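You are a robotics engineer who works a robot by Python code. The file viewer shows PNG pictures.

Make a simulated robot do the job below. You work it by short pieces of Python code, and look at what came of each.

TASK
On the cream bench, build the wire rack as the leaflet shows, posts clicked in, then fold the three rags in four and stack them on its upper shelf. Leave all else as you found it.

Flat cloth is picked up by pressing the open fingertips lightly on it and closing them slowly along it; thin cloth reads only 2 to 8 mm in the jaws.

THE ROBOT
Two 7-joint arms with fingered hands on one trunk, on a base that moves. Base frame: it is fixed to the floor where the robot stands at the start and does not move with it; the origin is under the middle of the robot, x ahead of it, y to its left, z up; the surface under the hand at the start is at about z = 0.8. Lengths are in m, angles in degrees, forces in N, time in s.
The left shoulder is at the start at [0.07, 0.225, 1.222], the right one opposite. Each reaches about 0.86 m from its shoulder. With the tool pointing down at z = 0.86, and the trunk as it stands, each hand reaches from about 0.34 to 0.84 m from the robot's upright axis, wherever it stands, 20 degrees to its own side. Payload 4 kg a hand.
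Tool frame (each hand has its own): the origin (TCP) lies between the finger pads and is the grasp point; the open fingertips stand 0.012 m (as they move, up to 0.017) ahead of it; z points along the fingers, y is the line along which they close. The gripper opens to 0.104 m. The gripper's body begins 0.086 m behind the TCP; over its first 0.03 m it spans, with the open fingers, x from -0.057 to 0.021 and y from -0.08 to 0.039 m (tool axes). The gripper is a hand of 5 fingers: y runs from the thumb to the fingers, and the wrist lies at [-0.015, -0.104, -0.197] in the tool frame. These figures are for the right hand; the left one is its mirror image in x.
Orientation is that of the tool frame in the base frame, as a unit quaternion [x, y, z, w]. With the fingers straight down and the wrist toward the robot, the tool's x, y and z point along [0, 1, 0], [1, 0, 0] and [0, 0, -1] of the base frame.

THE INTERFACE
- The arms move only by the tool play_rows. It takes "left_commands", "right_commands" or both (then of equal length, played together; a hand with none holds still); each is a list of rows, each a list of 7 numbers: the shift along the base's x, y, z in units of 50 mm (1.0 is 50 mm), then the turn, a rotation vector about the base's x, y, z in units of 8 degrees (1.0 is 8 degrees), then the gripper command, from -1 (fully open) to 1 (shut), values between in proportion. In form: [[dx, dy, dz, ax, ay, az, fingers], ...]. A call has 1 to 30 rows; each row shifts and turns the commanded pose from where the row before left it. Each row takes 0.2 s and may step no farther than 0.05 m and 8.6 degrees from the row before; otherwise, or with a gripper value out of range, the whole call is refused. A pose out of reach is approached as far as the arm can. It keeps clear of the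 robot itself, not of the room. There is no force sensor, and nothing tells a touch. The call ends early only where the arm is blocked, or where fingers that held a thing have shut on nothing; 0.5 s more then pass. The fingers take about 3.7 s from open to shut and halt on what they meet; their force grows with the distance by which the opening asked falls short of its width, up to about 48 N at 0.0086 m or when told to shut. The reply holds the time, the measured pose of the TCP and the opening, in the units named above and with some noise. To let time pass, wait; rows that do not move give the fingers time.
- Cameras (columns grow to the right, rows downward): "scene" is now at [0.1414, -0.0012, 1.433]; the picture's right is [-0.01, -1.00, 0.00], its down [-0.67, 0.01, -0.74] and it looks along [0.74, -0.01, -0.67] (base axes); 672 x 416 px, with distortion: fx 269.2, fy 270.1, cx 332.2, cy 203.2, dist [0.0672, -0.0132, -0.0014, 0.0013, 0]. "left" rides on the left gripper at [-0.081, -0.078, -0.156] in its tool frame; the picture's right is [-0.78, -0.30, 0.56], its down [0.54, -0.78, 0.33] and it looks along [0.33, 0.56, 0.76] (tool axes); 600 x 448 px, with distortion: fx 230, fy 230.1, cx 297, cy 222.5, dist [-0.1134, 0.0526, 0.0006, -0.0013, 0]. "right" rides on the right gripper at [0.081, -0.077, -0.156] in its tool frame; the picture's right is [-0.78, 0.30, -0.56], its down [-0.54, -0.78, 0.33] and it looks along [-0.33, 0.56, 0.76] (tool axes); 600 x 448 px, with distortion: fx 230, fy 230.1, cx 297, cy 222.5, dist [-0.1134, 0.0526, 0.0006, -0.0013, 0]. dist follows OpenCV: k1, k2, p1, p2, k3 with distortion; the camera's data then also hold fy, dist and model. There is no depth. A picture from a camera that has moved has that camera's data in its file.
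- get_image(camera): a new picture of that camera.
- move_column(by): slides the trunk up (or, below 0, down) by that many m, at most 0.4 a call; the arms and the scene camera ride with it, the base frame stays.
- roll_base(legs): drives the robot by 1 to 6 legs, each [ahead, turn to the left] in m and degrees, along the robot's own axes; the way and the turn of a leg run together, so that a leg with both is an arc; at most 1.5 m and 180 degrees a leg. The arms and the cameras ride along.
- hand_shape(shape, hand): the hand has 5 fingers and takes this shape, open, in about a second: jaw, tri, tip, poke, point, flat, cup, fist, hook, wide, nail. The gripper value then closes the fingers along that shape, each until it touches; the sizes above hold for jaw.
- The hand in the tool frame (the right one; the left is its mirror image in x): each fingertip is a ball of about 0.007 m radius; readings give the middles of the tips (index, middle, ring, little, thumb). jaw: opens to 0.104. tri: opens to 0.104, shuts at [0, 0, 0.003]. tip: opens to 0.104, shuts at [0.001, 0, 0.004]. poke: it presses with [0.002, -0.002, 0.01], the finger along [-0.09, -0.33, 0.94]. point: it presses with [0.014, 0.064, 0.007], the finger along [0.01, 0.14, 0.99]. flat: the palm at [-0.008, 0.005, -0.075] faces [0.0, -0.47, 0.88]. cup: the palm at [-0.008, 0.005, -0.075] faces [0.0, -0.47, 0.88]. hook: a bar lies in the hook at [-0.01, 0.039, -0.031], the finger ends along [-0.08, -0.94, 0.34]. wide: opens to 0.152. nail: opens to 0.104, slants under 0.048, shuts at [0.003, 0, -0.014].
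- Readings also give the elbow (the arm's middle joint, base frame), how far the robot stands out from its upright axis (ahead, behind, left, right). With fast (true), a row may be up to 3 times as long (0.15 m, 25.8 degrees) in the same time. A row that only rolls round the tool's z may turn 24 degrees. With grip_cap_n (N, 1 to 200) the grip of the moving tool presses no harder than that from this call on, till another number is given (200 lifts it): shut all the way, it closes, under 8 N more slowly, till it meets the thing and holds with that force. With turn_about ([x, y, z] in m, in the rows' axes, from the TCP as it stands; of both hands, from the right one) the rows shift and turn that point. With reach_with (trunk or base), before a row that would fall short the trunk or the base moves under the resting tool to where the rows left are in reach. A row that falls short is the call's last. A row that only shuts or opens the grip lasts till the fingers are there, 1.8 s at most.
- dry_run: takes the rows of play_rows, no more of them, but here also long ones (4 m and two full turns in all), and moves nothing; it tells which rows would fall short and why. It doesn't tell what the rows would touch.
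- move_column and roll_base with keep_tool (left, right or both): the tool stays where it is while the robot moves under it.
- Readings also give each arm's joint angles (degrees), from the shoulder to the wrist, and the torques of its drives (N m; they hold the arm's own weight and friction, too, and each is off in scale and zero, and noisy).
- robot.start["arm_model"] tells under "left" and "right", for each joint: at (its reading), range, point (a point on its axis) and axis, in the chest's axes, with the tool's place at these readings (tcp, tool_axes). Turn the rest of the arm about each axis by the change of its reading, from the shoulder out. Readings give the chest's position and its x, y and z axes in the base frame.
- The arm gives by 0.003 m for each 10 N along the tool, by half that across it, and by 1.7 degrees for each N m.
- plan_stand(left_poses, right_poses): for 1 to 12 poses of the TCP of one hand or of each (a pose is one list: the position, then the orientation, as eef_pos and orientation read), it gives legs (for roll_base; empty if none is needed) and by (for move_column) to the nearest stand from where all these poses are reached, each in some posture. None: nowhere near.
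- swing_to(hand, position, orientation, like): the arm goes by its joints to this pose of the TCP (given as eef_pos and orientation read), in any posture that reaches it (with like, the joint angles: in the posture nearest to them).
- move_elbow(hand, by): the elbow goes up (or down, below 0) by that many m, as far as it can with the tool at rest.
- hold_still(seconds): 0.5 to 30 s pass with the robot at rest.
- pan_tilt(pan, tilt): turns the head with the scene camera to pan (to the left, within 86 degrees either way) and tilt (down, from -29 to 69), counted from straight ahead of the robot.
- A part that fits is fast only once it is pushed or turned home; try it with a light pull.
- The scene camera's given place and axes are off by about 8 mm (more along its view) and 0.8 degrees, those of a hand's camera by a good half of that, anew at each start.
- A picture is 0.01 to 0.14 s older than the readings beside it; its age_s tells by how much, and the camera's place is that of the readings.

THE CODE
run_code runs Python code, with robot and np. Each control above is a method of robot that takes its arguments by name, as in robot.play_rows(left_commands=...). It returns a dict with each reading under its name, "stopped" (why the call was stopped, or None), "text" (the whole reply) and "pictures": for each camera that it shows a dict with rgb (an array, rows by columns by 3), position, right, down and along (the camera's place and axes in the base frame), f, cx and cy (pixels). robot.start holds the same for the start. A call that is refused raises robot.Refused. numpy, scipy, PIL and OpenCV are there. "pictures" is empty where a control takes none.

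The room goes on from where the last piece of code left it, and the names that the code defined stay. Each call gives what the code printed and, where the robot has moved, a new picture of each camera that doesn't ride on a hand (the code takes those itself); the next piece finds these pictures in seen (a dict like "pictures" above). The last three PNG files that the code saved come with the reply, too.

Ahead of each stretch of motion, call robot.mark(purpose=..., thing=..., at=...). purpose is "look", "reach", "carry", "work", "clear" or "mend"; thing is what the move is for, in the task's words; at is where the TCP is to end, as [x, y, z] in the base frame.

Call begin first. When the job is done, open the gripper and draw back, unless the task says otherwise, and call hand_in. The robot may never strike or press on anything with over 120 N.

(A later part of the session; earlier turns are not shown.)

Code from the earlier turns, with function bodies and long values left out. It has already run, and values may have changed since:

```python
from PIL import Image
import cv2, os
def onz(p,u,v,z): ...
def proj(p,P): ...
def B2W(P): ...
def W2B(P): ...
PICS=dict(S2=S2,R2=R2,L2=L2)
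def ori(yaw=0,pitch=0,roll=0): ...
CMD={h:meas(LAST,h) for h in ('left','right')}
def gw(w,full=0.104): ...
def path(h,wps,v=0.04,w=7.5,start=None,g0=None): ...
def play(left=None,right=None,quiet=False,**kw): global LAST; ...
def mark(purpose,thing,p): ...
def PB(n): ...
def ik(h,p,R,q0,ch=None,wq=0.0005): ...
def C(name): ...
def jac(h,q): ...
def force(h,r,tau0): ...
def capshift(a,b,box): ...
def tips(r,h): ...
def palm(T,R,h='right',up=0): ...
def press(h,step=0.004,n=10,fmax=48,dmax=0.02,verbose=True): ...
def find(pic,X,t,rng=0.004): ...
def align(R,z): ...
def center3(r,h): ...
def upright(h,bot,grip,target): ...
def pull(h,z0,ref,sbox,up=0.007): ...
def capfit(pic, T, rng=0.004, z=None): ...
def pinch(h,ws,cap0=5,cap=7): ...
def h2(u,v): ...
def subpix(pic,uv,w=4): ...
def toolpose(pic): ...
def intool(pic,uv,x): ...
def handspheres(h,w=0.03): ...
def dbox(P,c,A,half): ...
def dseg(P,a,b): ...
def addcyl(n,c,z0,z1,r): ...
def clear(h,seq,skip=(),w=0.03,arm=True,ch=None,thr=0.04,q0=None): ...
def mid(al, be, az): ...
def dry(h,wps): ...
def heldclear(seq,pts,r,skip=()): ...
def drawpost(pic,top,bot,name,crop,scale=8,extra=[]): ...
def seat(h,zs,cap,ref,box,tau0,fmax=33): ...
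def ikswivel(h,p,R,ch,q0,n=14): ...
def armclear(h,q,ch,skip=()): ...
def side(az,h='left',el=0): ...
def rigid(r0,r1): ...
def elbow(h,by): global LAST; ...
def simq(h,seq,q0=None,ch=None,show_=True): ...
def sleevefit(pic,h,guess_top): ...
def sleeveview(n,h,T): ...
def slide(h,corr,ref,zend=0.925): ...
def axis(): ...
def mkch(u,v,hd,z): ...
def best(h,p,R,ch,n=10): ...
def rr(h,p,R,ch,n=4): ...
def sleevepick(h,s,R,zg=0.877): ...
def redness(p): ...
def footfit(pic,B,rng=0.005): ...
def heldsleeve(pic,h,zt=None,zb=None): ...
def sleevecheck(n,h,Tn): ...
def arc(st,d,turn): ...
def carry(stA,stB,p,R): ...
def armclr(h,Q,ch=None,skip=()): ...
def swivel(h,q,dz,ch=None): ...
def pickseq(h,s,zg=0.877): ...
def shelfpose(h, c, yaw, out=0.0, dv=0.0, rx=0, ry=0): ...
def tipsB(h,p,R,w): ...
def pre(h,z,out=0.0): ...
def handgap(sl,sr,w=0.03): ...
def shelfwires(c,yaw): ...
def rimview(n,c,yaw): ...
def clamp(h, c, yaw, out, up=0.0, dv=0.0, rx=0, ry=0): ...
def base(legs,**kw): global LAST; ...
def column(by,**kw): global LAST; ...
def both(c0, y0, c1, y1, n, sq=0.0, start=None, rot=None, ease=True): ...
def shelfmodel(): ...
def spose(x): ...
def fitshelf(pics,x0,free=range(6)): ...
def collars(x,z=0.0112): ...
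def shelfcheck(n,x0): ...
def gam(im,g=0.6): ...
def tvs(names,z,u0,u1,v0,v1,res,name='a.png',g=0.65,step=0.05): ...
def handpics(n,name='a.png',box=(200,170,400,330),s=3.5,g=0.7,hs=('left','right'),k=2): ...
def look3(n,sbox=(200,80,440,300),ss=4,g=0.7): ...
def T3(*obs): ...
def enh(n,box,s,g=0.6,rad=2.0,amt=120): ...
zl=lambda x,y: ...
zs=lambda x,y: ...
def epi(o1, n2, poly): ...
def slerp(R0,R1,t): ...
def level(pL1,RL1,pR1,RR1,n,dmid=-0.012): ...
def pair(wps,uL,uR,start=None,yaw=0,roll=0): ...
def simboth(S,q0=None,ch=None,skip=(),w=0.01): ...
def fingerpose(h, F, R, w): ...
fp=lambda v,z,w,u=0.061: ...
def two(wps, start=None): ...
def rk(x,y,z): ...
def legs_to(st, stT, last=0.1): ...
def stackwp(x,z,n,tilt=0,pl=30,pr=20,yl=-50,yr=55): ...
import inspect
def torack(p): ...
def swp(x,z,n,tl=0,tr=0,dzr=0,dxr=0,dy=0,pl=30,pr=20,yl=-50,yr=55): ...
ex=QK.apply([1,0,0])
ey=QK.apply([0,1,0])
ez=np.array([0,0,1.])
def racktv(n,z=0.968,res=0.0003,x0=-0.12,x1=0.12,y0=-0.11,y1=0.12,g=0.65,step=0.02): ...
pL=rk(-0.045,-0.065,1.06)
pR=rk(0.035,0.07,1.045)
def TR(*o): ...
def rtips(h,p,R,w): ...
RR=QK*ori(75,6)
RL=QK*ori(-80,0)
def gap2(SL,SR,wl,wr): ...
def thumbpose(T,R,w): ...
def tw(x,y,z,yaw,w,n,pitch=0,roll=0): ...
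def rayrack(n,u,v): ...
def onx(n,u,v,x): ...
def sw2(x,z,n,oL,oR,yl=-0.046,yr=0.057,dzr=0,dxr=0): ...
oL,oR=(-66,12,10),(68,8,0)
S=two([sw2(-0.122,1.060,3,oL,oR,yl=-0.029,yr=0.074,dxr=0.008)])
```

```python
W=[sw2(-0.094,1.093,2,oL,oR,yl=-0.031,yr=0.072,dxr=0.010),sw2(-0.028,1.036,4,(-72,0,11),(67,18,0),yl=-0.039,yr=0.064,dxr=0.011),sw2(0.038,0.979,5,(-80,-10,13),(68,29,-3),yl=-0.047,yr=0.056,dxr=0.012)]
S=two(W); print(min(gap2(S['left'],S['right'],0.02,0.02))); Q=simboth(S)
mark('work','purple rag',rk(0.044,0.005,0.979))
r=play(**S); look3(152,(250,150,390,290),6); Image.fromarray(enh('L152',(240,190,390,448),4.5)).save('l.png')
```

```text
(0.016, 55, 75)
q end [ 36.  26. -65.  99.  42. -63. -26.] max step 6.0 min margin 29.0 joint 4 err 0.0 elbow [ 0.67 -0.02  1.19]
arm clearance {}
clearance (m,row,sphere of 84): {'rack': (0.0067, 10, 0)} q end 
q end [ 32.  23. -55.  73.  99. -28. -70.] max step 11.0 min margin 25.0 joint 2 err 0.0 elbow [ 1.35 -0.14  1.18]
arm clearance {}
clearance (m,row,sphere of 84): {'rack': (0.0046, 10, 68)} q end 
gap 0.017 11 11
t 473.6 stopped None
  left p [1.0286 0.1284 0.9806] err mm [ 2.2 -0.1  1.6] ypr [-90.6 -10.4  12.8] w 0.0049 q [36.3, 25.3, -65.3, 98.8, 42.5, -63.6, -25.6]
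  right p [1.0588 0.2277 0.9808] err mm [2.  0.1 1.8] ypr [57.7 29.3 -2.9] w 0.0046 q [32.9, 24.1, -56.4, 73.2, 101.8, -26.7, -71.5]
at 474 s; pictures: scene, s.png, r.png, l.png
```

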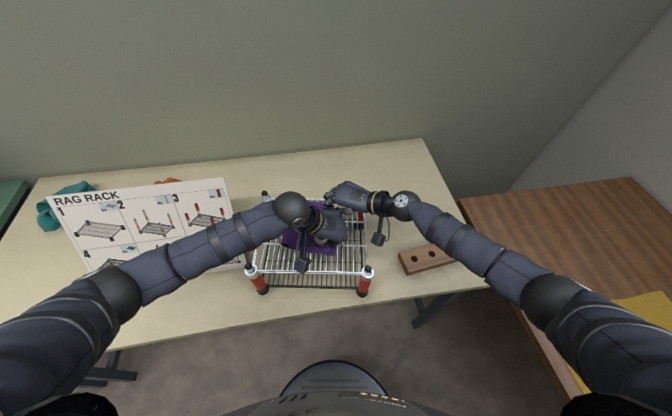

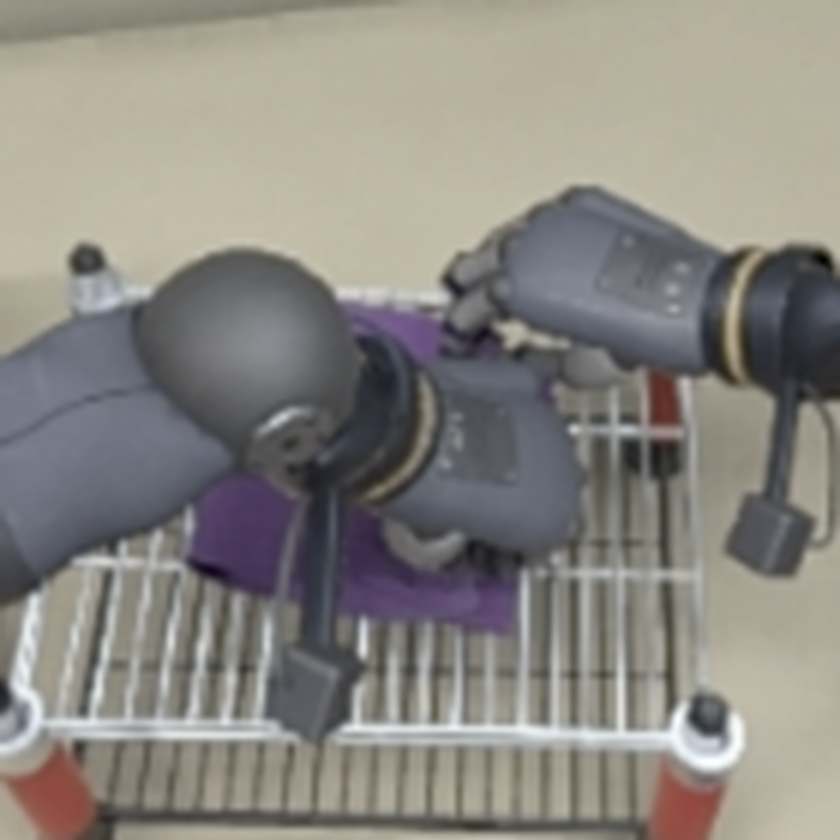

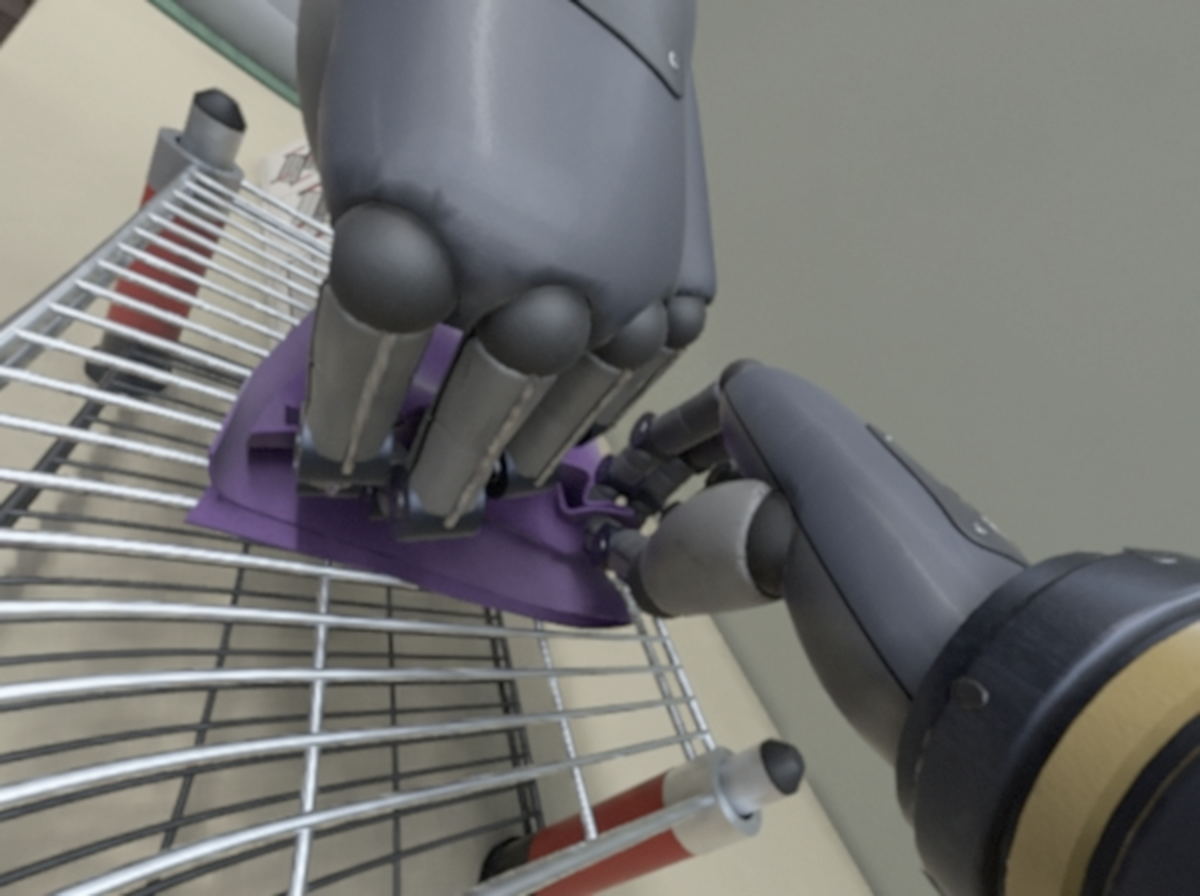

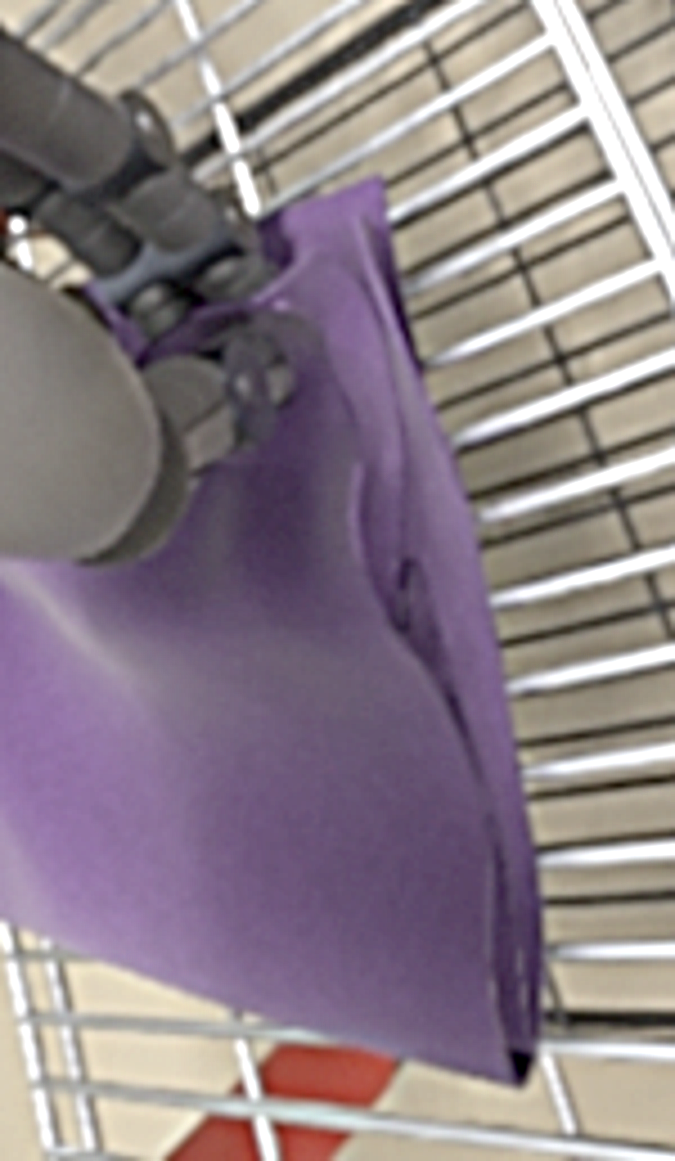

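```python
print([torack(W2B(onz(C('S152'),250+a/6,150+b/6,0.965))).round(3) for a,b in ((190,562),(510,632))])
mark('clear','purple rag',rk(0.10,0.0,1.05))
S={}
for h in ('left','right'):
    p,R=CMD[h]
    S[h]=path(h,[dict(g=gw(0.013),gnow=True,n=1),dict(p=p+0.042*ex+0.001*ez,g=gw(0.02),n=4),dict(p=p+0.06*ex+0.06*ez+(0.015 if h=='right' else -0.01)*ey,n=3)])
Q=simboth(S,w=0.02)
r=play(**S); look3(153,(250,150,390,290),6)
```

```text
[array([-0.078, -0.045,  0.965]), array([ 0.068, -0.075,  0.965])]
q end [ 40.  18. -65. 103.  40. -74. -18.] max step 3.0 min margin 41.0 joint 2 err 0.0 elbow [0.72 0.   1.2 ]
arm clearance {}
clearance (m,row,sphere of 84): {'rack': (0.0059, 0, 0)} q end 
q end [ 36.  34. -55.  82. 102. -31. -64.] max step 4.0 min margin 47.0 joint 2 err 0.0 elbow [ 1.41 -0.14  1.21]
arm clearance {}
clearance (m,row,sphere of 84): {'rack': (0.0021, 0, 68), 'postFR': (0.0396, 4, 51)} q end 
gap 0.016 8 8
t 476.5 stopped None
  left p [1.0842 0.1077 1.0404] err mm [0.6 0.  1.4] ypr [-90.5 -10.2  12.7] w 0.0201 q [40.7, 17.3, -65.2, 102.7, 40.3, -74.3, -17.6]
  right p [1.1188 0.2315 1.0402] err mm [0.3 0.  1.2] ypr [57.8 29.2 -3.1] w 0.0217 q [36.8, 34.3, -55.3, 81.8, 103.6, -31.0, -65.0]
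at 476 s; pictures: scene, s.png, l.png, r.png
```

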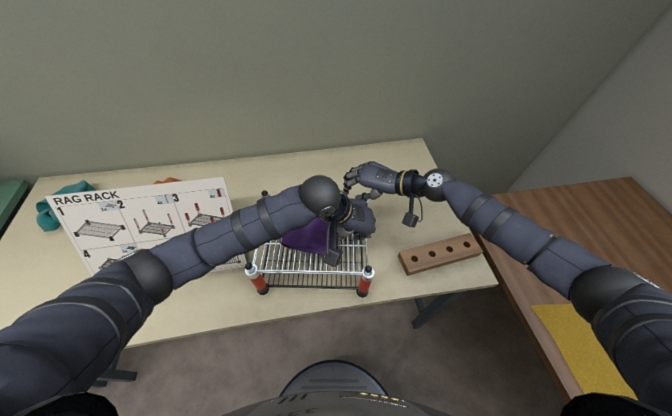

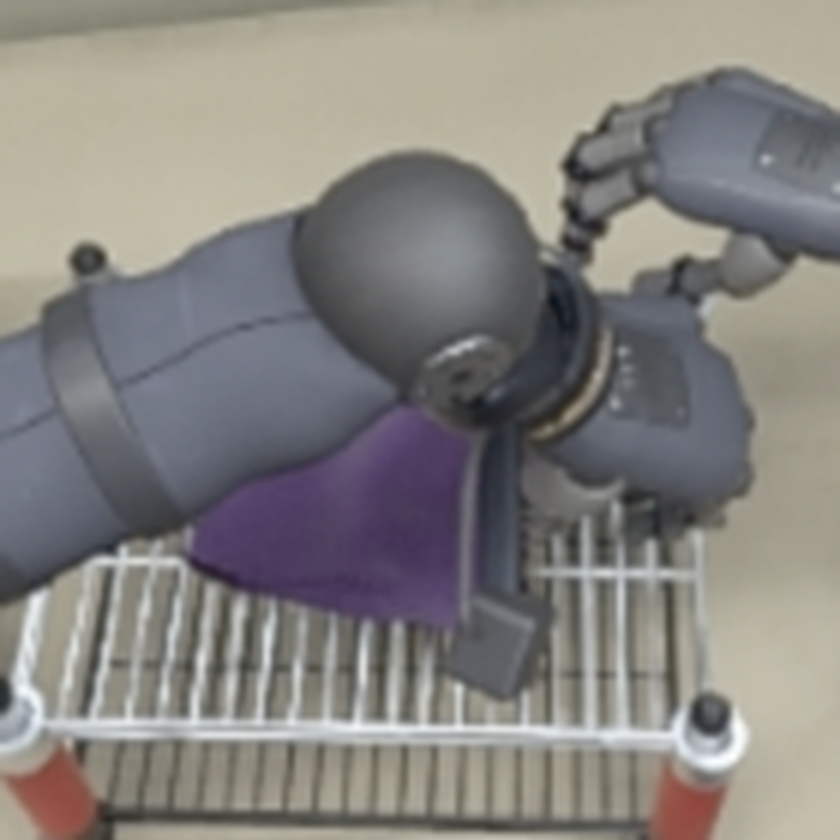

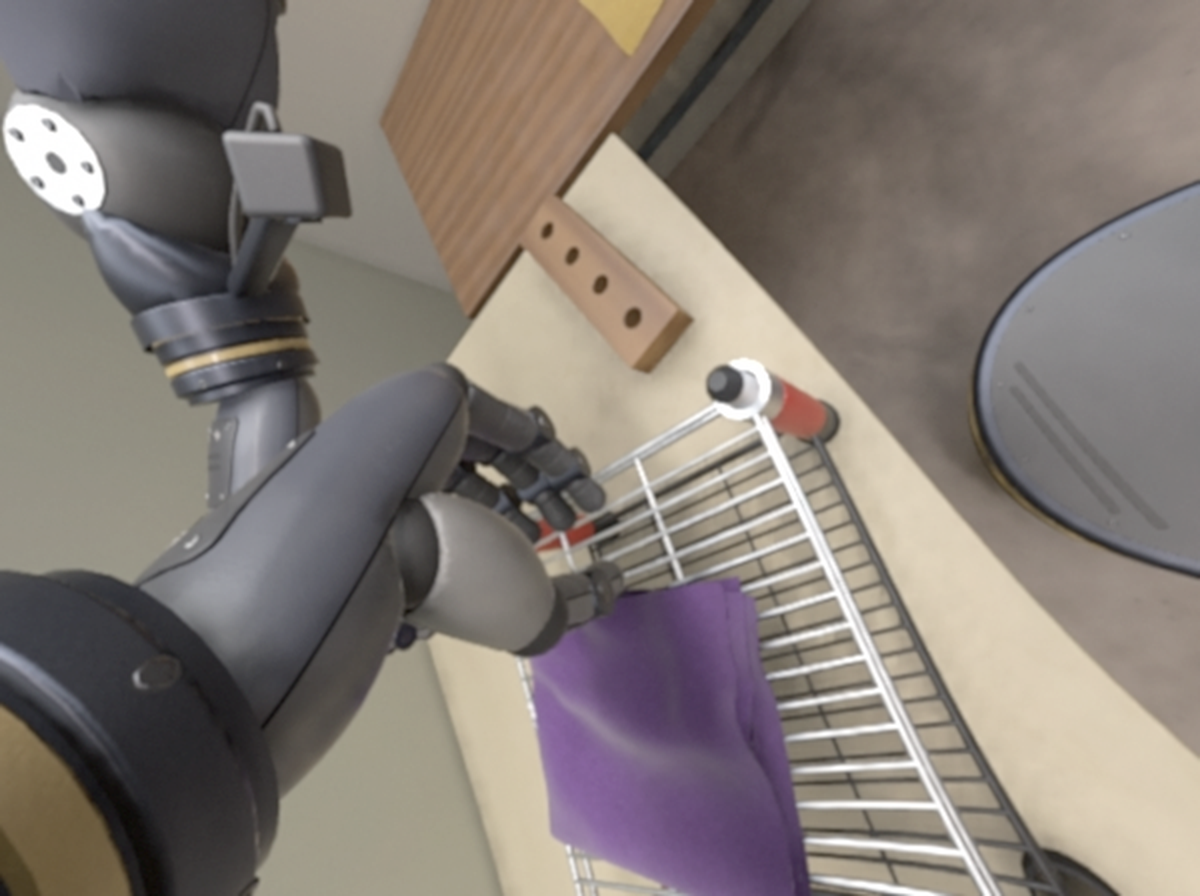

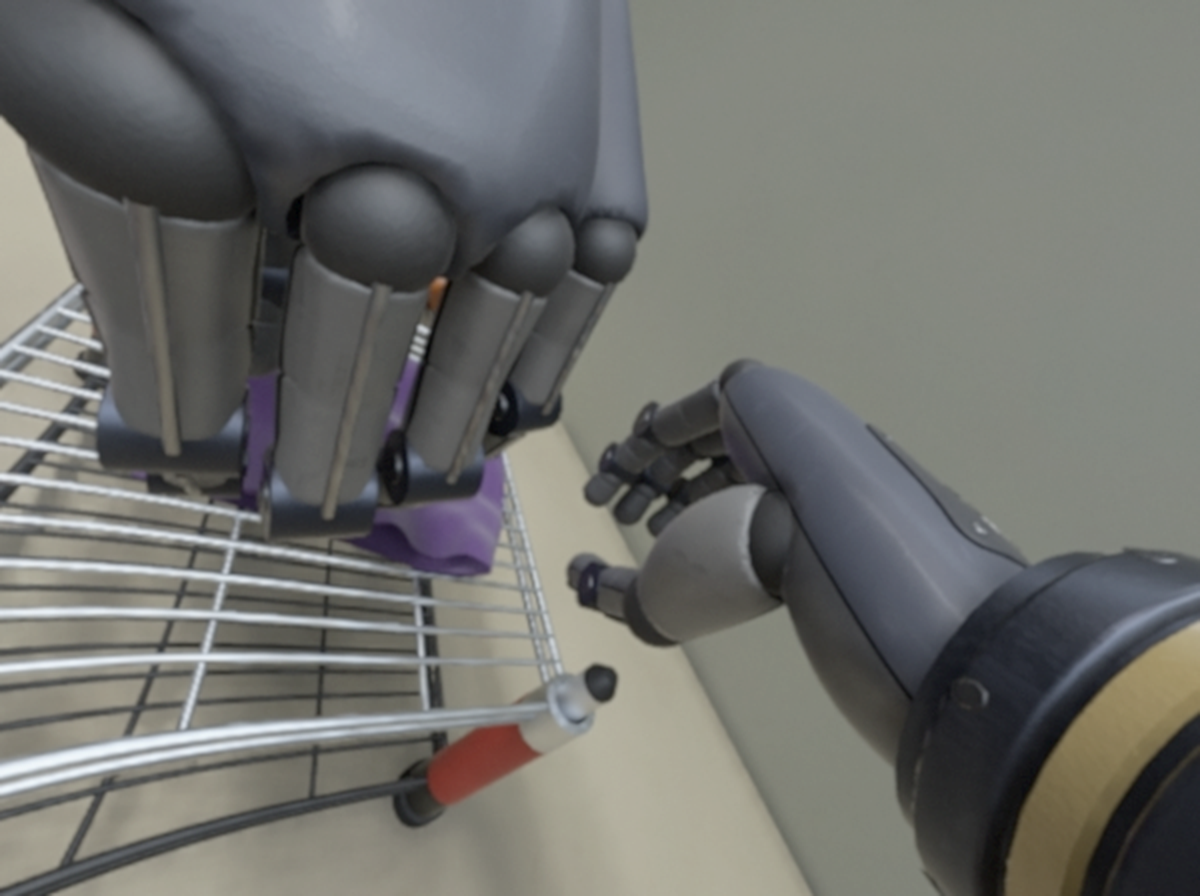

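```python
print(axis()); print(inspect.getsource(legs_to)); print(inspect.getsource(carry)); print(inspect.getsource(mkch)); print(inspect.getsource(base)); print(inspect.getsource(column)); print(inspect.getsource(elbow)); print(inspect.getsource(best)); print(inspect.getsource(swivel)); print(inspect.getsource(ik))
st=axis()
stF=(0.22,-0.355,0)
pL,RL=carry(stF,st,[0.06,0.14,1.25],ori(-10,15,-5)); pR,RR=carry(stF,st,[0.38,0.14,1.25],ori(10,15,5))
print(pL,pR)
S={'left':path('left',[dict(p=rk(0.06,-0.06,1.11),n=2),dict(p=pL,R=RL,g=gw(0.04),n=9)]),'right':path('right',[dict(p=rk(0.14,0.06,1.11),n=2),dict(p=pR,R=RR,g=gw(0.04),n=9)])}
Q=simboth(S,w=0.03)
```

```text
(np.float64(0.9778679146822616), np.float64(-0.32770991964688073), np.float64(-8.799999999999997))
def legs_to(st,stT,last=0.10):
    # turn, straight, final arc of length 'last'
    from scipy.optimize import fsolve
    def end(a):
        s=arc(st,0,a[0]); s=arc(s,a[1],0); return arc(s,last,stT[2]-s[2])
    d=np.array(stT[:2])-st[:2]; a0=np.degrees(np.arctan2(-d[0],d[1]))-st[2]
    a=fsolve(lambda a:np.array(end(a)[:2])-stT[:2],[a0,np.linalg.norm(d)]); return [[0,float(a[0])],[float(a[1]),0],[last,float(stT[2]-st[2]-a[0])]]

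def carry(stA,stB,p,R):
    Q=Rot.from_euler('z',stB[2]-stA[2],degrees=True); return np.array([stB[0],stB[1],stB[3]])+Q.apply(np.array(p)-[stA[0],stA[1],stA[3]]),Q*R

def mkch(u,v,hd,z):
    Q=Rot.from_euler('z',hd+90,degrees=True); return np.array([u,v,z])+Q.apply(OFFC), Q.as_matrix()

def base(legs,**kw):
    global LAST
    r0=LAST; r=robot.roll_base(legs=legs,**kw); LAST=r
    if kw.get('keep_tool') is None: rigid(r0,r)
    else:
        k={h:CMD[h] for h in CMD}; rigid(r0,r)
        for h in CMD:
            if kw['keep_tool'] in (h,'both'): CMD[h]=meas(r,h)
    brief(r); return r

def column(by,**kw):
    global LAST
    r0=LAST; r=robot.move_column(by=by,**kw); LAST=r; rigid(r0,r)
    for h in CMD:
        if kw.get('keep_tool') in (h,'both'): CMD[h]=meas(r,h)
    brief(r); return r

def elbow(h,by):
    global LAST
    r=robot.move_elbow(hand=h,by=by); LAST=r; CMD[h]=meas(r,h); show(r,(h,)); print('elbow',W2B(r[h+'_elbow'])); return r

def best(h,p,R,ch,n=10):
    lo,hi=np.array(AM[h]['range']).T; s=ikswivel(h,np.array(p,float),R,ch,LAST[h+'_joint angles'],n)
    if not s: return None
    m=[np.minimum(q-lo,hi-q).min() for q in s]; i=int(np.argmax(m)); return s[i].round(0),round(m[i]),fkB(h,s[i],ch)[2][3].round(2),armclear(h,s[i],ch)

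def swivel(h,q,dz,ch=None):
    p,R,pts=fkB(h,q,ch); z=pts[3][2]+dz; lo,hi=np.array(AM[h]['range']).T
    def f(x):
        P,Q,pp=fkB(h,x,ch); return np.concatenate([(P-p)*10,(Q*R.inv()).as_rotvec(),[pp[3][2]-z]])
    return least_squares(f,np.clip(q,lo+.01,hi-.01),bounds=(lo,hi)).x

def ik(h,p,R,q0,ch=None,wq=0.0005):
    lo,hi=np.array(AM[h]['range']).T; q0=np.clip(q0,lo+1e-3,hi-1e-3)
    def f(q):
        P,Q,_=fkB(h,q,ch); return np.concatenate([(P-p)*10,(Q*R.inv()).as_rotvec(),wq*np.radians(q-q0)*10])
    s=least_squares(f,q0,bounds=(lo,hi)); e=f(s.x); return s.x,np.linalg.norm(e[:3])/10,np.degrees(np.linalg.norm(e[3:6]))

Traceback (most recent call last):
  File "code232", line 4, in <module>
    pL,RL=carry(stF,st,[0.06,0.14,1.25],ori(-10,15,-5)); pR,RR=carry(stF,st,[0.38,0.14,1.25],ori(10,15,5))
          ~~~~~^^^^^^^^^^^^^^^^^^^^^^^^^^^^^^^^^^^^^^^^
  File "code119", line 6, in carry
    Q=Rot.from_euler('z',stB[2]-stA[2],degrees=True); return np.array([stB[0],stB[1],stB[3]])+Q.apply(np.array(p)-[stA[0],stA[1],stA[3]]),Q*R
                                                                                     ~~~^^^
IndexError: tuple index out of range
at 476 s; pictures: none, as the robot has not moved
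```

```python
store=[v for k,v in globals().items() if isinstance(v,dict) and 'S152' in v][0]
out=[]
for n in store:
    try:
        p=C(n); X=B2W(np.array([0.16,0.5,0.83])); uv=proj(p,X[None])[0]; d=X-np.array(p['position'])
        H,Wd=p['rgb'].shape[:2]
        if d@np.array(p['along'])>0.05 and 20<uv[0]<Wd-20 and 20<uv[1]<H-20:
            px=p['rgb'][int(uv[1])-4:int(uv[1])+5,int(uv[0])-4:int(uv[0])+5].reshape(-1,3).mean(0)
            if px[1]>px[0]*1.3: out.append((round(float(np.linalg.norm(d)),2),n,uv.round(0).tolist(),W2B(np.array(p['position'])).round(2).tolist()))
    except Exception as e: pass
for o in sorted(out)[:25]: print(o)
```

```text
(0.38, 'R102', [412.0, 192.0], [0.2, 0.15, 0.97])
(0.38, 'R103', [413.0, 191.0], [0.2, 0.15, 0.96])
(0.38, 'R104', [413.0, 191.0], [0.2, 0.15, 0.96])
(0.48, 'L103', [243.0, 56.0], [0.17, 0.03, 0.97])
(0.49, 'L102', [242.0, 56.0], [0.17, 0.03, 0.97])
(0.49, 'L104', [243.0, 56.0], [0.17, 0.03, 0.96])
(0.5, 'L105', [264.0, 77.0], [0.17, 0.03, 1.02])
(0.51, 'L120', [334.0, 165.0], [0.1, 0.06, 1.08])
(0.51, 'L121', [335.0, 166.0], [0.1, 0.05, 1.07])
(0.52, 'L113', [225.0, 148.0], [0.12, 0.05, 1.09])
(0.52, 'L114', [225.0, 148.0], [0.12, 0.05, 1.09])
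(0.52, 'L117', [324.0, 185.0], [0.1, 0.08, 1.14])
(0.52, 'R120', [233.0, 144.0], [0.28, 0.06, 1.09])
(0.52, 'R121', [232.0, 147.0], [0.28, 0.05, 1.07])
(0.53, 'R129', [451.0, 205.0], [0.01, 0.01, 0.97])
(0.53, 'R130', [450.0, 204.0], [0.02, 0.0, 0.97])
(0.54, 'L118', [321.0, 157.0], [0.12, -0.03, 0.94])
(0.54, 'R117', [243.0, 167.0], [0.29, 0.08, 1.14])
(0.55, 'L112', [245.0, 156.0], [0.07, 0.04, 1.11])
(0.56, 'R118', [239.0, 134.0], [0.28, -0.04, 0.94])
(0.58, 'L100', [405.0, 223.0], [0.08, 0.05, 1.2])
(0.59, 'L116', [297.0, 154.0], [0.1, -0.03, 1.09])
(0.6, 'L108', [292.0, 180.0], [0.02, 0.02, 1.16])
(0.6, 'L109', [292.0, 180.0], [0.02, 0.02, 1.16])
(0.6, 'L110', [292.0, 180.0], [0.02, 0.02, 1.16])
at 476 s; pictures: none, as the robot has not moved
```

```python
def crop_at(n,X,half=0.14,out=600,g=0.6):
    p=C(n); Xw=B2W(np.array(X,float)); uv=proj(p,Xw[None])[0]; d=np.linalg.norm(Xw-np.array(p['position'])); r=int(half/d*p['f'])
    box=(int(uv[0])-r,int(uv[1])-r,int(uv[0])+r,int(uv[1])+r); s=out/(2*r); im=enh(n,box,s,g); im=np.array(Image.fromarray(im).resize((out,out)))
    cv2.putText(im,'%s %s s=%.2f'%(n,box[:2],s),(4,16),0,0.55,(255,255,0),1); return im
X=[0.15,0.48,0.83]
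Image.fromarray(np.vstack([np.hstack([crop_at(n,X,0.17) for n in ('R102','L120','R120')]),np.hstack([crop_at(n,X,0.17) for n in ('R129','L117','L100')])])).save('a.png')
```

```text
at 476 s; pictures: a.png
```

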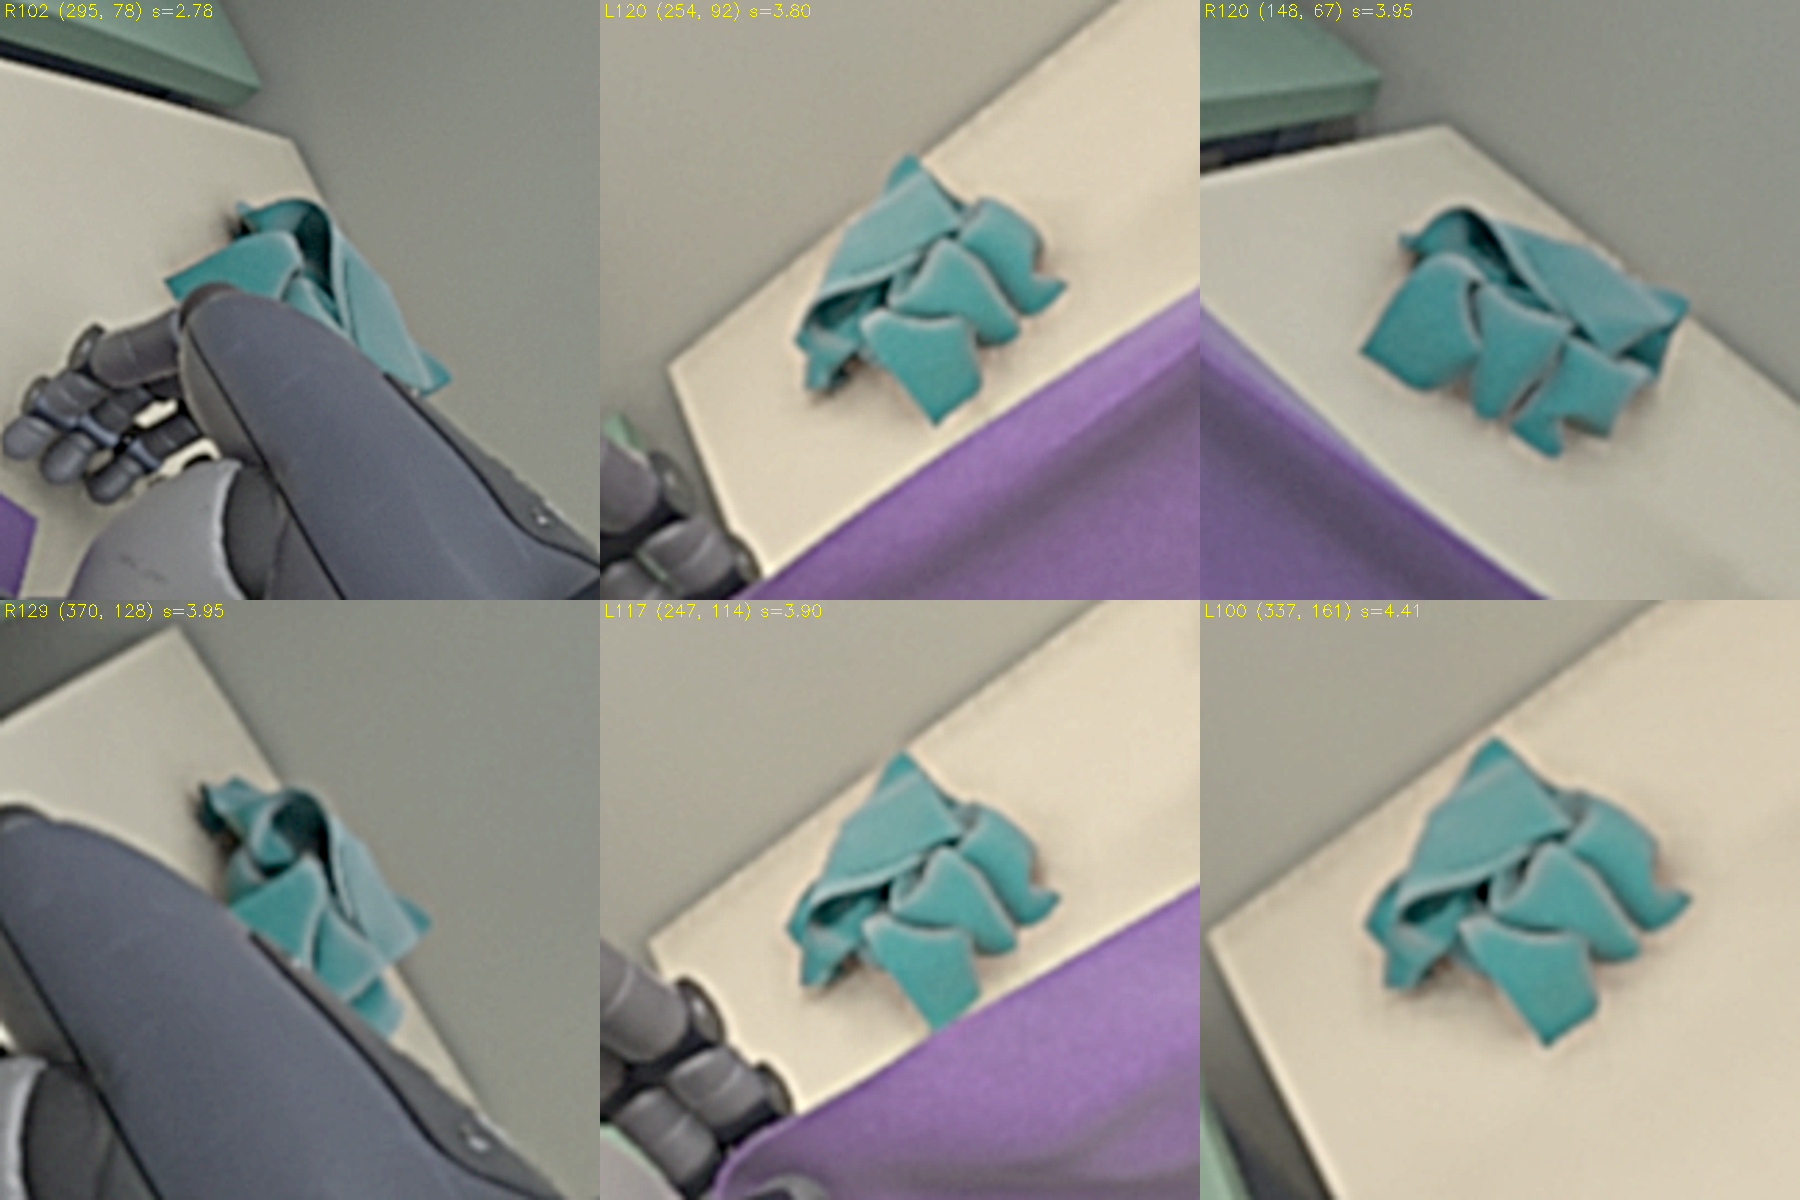

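```python
def px(n,o,s,x,y): return (n,o[0]+(x%600)/s,o[1]+(y%600)/s)
cR102=lambda x,y:px('R102',(295,78),2.78,x,y); cL120=lambda x,y:px('L120',(254,92),3.80,x,y); cR120=lambda x,y:px('R120',(148,67),3.95,x,y)
cR129=lambda x,y:px('R129',(370,128),3.95,x,y); cL117=lambda x,y:px('L117',(247,114),3.90,x,y); cL100=lambda x,y:px('L100',(337,161),4.41,x,y)
print('A',T3(cR102(164,280),cL120(936,426),cR120(1359,349),cL100(1547,1048)))
print('B',T3(cL120(1068,283),cR120(1563,455),cL117(1060,897),cL100(1692,897)))
print('Cc',T3(cR102(451,380),cL120(910,152),cR120(1690,300),cR129(432,920),cL117(901,750),cL100(1495,736)))
print('D',T3(cR102(236,206),cL120(795,338),cR120(1398,240),cL117(786,930),cL100(1364,926)))
print('A2',T3(cL120(980,390),cR120(1420,390),cL100(1598,1008)))
print('A top',T3(cL120(862,322),cR120(1440,258),cL100(1460,925)))
print('B root',T3(cL120(1035,315),cR120(1512,425),cL100(1652,932)))
tvs(['L120','R120','L100'],0.805,0.03,0.30,0.35,0.62,0.00045,'a.png')
print([k for k in PICS if k.startswith('S')][-45:])
```

```text
A (array([0.1208, 0.4093, 0.8036]), [[-0.4, -0.2], [-0.1, -0.2], [-0.5, 0.4], [-0.2, -0.6]])
B (array([0.2216, 0.4413, 0.7997]), [[-0.2, -0.2], [-1.6, 1.0], [0.2, -0.7], [-0.6, -0.8]])
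Cc (array([0.2158, 0.5793, 0.8513]), [[-0.1, -0.6], [-0.5, -0.0], [-0.5, 0.0], [-0.7, 0.3], [0.7, -0.3], [-0.1, -0.6]])
D (array([0.085 , 0.5092, 0.827 ]), [[12.1, -1.8], [0.6, 4.9], [8.1, -5.6], [2.1, 5.5], [3.1, 5.7]])
A2 (array([0.151 , 0.4182, 0.7978]), [[0.3, -0.6], [-1.0, 0.6], [-0.7, -0.5]])
A top (array([0.1232, 0.4552, 0.8492]), [[-0.2, 0.6], [2.2, -1.4], [1.0, 1.7]])
B root (array([0.1951, 0.4309, 0.8049]), [[-0.6, -0.2], [-0.8, 0.7], [0.1, -0.7]])
['S96', 'S97', 'S98', 'S100', 'S101', 'S106', 'S107', 'S108', 'S109', 'S110', 'S111', 'S112', 'S114', 'S115', 'S116', 'S117', 'S118', 'S119', 'S120', 'S121', 'S122', 'S123', 'S125', 'S126', 'S128', 'S132', 'S133', 'S134', 'S135', 'S136', 'S137', 'S138', 'S139', 'S140', 'S142', 'S143', 'S144', 'S145', 'S147', 'S148', 'S149', 'S150', 'S151', 'S152', 'S153']
at 476 s; pictures: a.png
```

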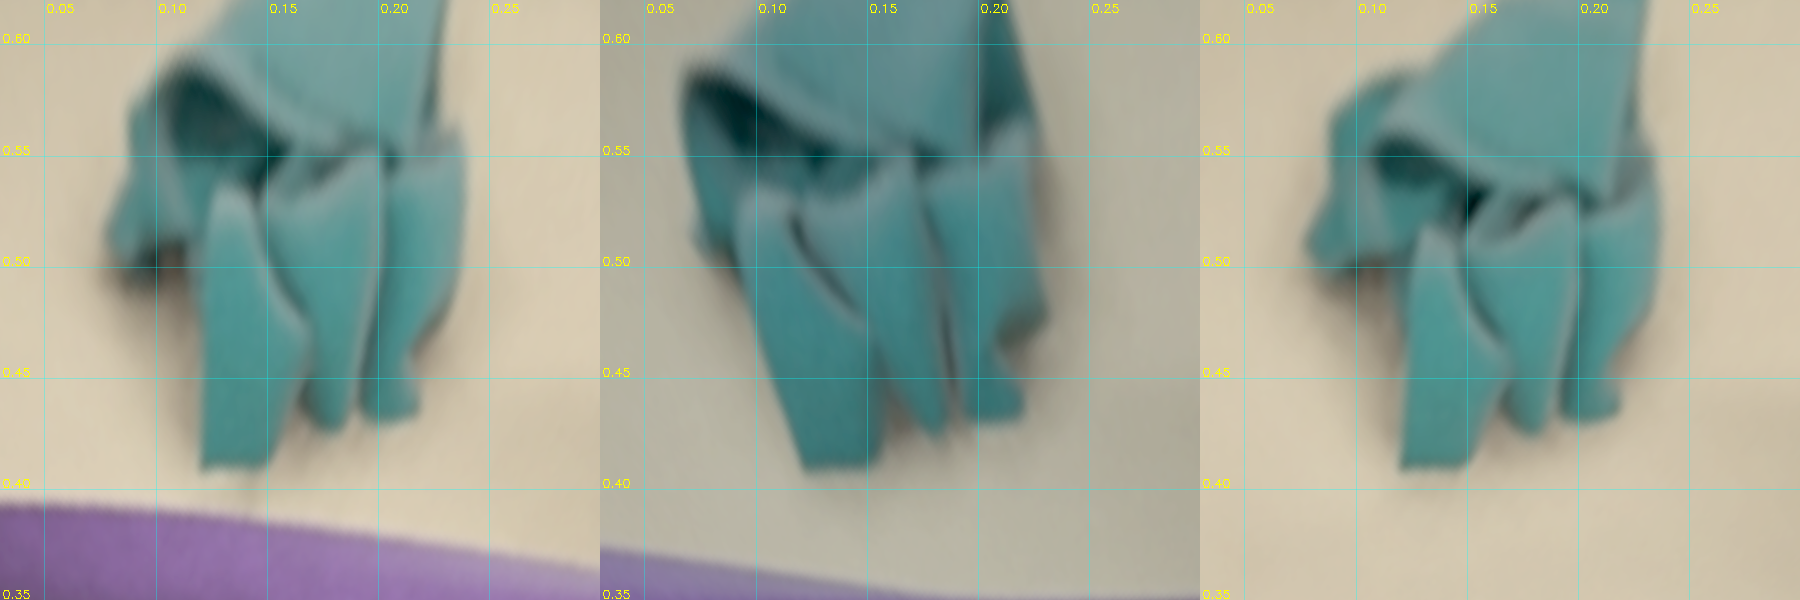

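```python
A=np.array([0.121,0.409,0.8]); Bc=np.array([0.222,0.441,0.8])
RLa=ori(-28,3); RRb=ori(35,3)
pLa=np.array([0.129,0.418,0.811]); pRb=np.array([0.212,0.447,0.811])
print(gap2([(pLa,RLa,1)],[(pRb,RRb,1)],0.045,0.04))
for yl,yr in ((-35,35),(-40,40),(-45,45),(-50,30)): print(yl,yr,gap2([(pLa,ori(yl,3),1)],[(pRb,ori(yr,3),1)],0.045,0.04))
for u,v,z in ((0.18,-0.33,1.30),(0.18,-0.28,1.30),(0.15,-0.28,1.30),(0.15,-0.30,1.25),(0.18,-0.30,1.22)):
    ch=mkch(u,v,0,z); print((u,v,z),best('left',pLa,ori(-35,3),ch),best('right',pRb,ori(35,3),ch))
```

```text
[(-0.006, 79, 79)]
-35 35 [(0.008, 79, 79)]
-40 40 [(0.012, 21, 4)]
-45 45 [(0.007, 21, 4)]
-50 30 [(0.016, 21, 4)]
(0.18, -0.33, 1.3) None None
(0.18, -0.28, 1.3) (array([ 60.,   8., -86.,  34.,  81., -26., -13.]), 31, array([-0.07,  0.08,  1.14]), ('bin', 0.157)) None
(0.15, -0.28, 1.3) (array([ 60.,   3., -85.,  30.,  80., -26., -12.]), 26, array([-0.07,  0.08,  1.14]), ('bin', 0.157)) None
(0.15, -0.3, 1.25) (array([ 65.,   5., -86.,  33.,  80., -31.,  -9.]), 28, array([-0.08,  0.07,  1.11]), ('bin', 0.152)) None
(0.18, -0.3, 1.22) (array([ 68.,  13., -89.,  44.,  80., -32.,  -3.]), 36, array([-0.09,  0.08,  1.1 ]), ('bin', 0.147)) (array([  71.,   -3., -100.,   16.,  112.,  -32.,  -27.]), 14, array([0.37, 0.08, 1.11]), ('leaflet', 0.012))
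at 476 s; pictures: none, as the robot has not moved
```

```python
for u,v,hd,z in ((0.15,-0.24,0,1.26),(0.15,-0.24,10,1.26),(0.2,-0.25,10,1.26),(0.2,-0.27,15,1.26),(0.1,-0.25,0,1.26),(0.2,-0.24,10,1.32)):
    ch=mkch(u,v,hd,z); print((u,v,hd,z),best('left',pLa,ori(-45,3),ch))
    for yr in (15,32): print('    ',yr,best('right',pRb,ori(yr,3),ch))
```

```text
(0.15, -0.24, 0, 1.26) (array([ 65.,  16., -94.,  55.,  79., -28.,  -4.]), 39, array([-0.14,  0.12,  1.12]), ('bin', 0.139))
     15 (array([ 59.,  15., -82.,  57.,  37., -41.,  44.]), 38, array([0.45, 0.11, 1.1 ]), ('leaflet', 0.011))
     32 (array([ 65.,  16., -93.,  52.,  67., -28.,  15.]), 39, array([0.45, 0.13, 1.12]), ('leaflet', -0.012))
(0.15, -0.24, 10, 1.26) (array([ 62.,  -3., -84.,  35.,  85., -34., -26.]), 20, array([-0.09,  0.09,  1.11]), ('bin', 0.143))
     15 (array([ 53.,  30., -74.,  71.,  31., -45.,  50.]), 53, array([0.47, 0.13, 1.09]), ('leaflet', 0.0))
     32 (array([ 56.,  33., -78.,  67.,  51., -34.,  22.]), 56, array([0.48, 0.14, 1.1 ]), ('leaflet', -0.023))
(0.2, -0.25, 10, 1.26) (array([ 62.,   1., -79.,  34.,  88., -36., -35.]), 24, array([-0.07,  0.07,  1.11]), ('bin', 0.146))
     15 (array([ 56.,  23., -78.,  63.,  31., -46.,  52.]), 46, array([0.48, 0.14, 1.09]), ('leaflet', -0.002))
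     32 (array([ 59.,  25., -81.,  60.,  51., -34.,  25.]), 48, array([0.49, 0.14, 1.1 ]), ('leaflet', -0.026))
(0.2, -0.27, 15, 1.26) None
     15 (array([ 56.,  28., -76.,  64.,  32., -44.,  53.]), 51, array([0.47, 0.14, 1.1 ]), ('leaflet', -0.0))
     32 (array([ 59.,  30., -81.,  60.,  53., -33.,  25.]), 53, array([0.48, 0.14, 1.11]), ('leaflet', -0.024))
(0.1, -0.25, 0, 1.26) (array([ 65.,   7., -92.,  45.,  79., -29.,  -6.]), 30, array([-0.14,  0.12,  1.12]), ('bin', 0.138))
     15 (array([ 59.,  20., -81.,  56.,  42., -38.,  38.]), 43, array([0.42, 0.1 , 1.1 ]), ('leaflet', 0.02))
     32 (array([ 62.,  20., -86.,  51.,  72., -30.,   1.]), 43, array([0.42, 0.1 , 1.12]), ('leaflet', -0.002))
(0.2, -0.24, 10, 1.32) (array([ 57., -12., -51.,   8.,  80., -35., -62.]), 6, array([0.  , 0.08, 1.15]), ('bin', 0.147))
     15 (array([ 51.,  19., -77.,  54.,  26., -38.,  54.]), 42, array([0.45, 0.13, 1.12]), ('leaflet', 0.008))
     32 (array([ 54.,  20., -81.,  51.,  50., -27.,  23.]), 43, array([0.46, 0.14, 1.14]), ('leaflet', -0.016))
at 476 s; pictures: none, as the robot has not moved
```

```python
st=tuple(map(float,axis()))+(1.433,); stT=(0.19,-0.275,0,1.433)
pL,RL=carry(stT,st,[0.06,0.20,1.25],ori(-22,12,0)); pR,RR=carry(stT,st,[0.37,0.15,1.25],ori(15,20,0))
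print(pL,pR)
S={'left':path('left',[dict(p=rk(0.07,-0.06,1.10),n=2),dict(p=pL,R=RL,g=gw(0.045),n=9)]),'right':path('right',[dict(p=rk(0.14,0.06,1.10),n=2),dict(p=pR,R=RR,g=gw(0.036),n=9)])}
Q=simboth(S,w=0.03)
mark('clear','purple rag',pL)
r=play(**S); look3(154,(250,150,390,290),6)
Image.fromarray(np.hstack([racktv(n,0.965,0.0004) for n in ('S154','L154','R154')])).save('l.png')
```

```text
[0.9221 0.1616 1.25  ] [1.2208 0.0647 1.25  ]
q end [ 36.  36. -29. 136.  36. -92.  33.] max step 6.0 min margin 8.0 joint 4 err 0.0 elbow [ 0.61 -0.02  1.22]
arm clearance {}
clearance (m,row,sphere of 84): {} q end 
q end [ 28.  56. -23. 144.  46. -80.  42.] max step 20.0 min margin 0.0 joint 4 err 0.0254 elbow [ 1.49 -0.23  1.27]
arm clearance {}
clearance (m,row,sphere of 84): {} q end 
gap 0.05 11 11
t 478.9 stopped None
  left p [0.9371 0.1558 1.2346] err mm [ 15.   -5.8 -15.4] ypr [-38.2  10.5   2.4] w 0.0418 q [36.3, 36.5, -33.2, 134.4, 37.9, -89.3, 28.3]
  right p [1.2085 0.0908 1.2268] err mm [-12.3  26.  -23.2] ypr [14.6 21.8  0.2] w 0.0353 q [24.7, 61.1, -34.1, 143.9, 29.6, -62.7, 45.7]
at 479 s; pictures: scene, s.png, r.png, l.png
```

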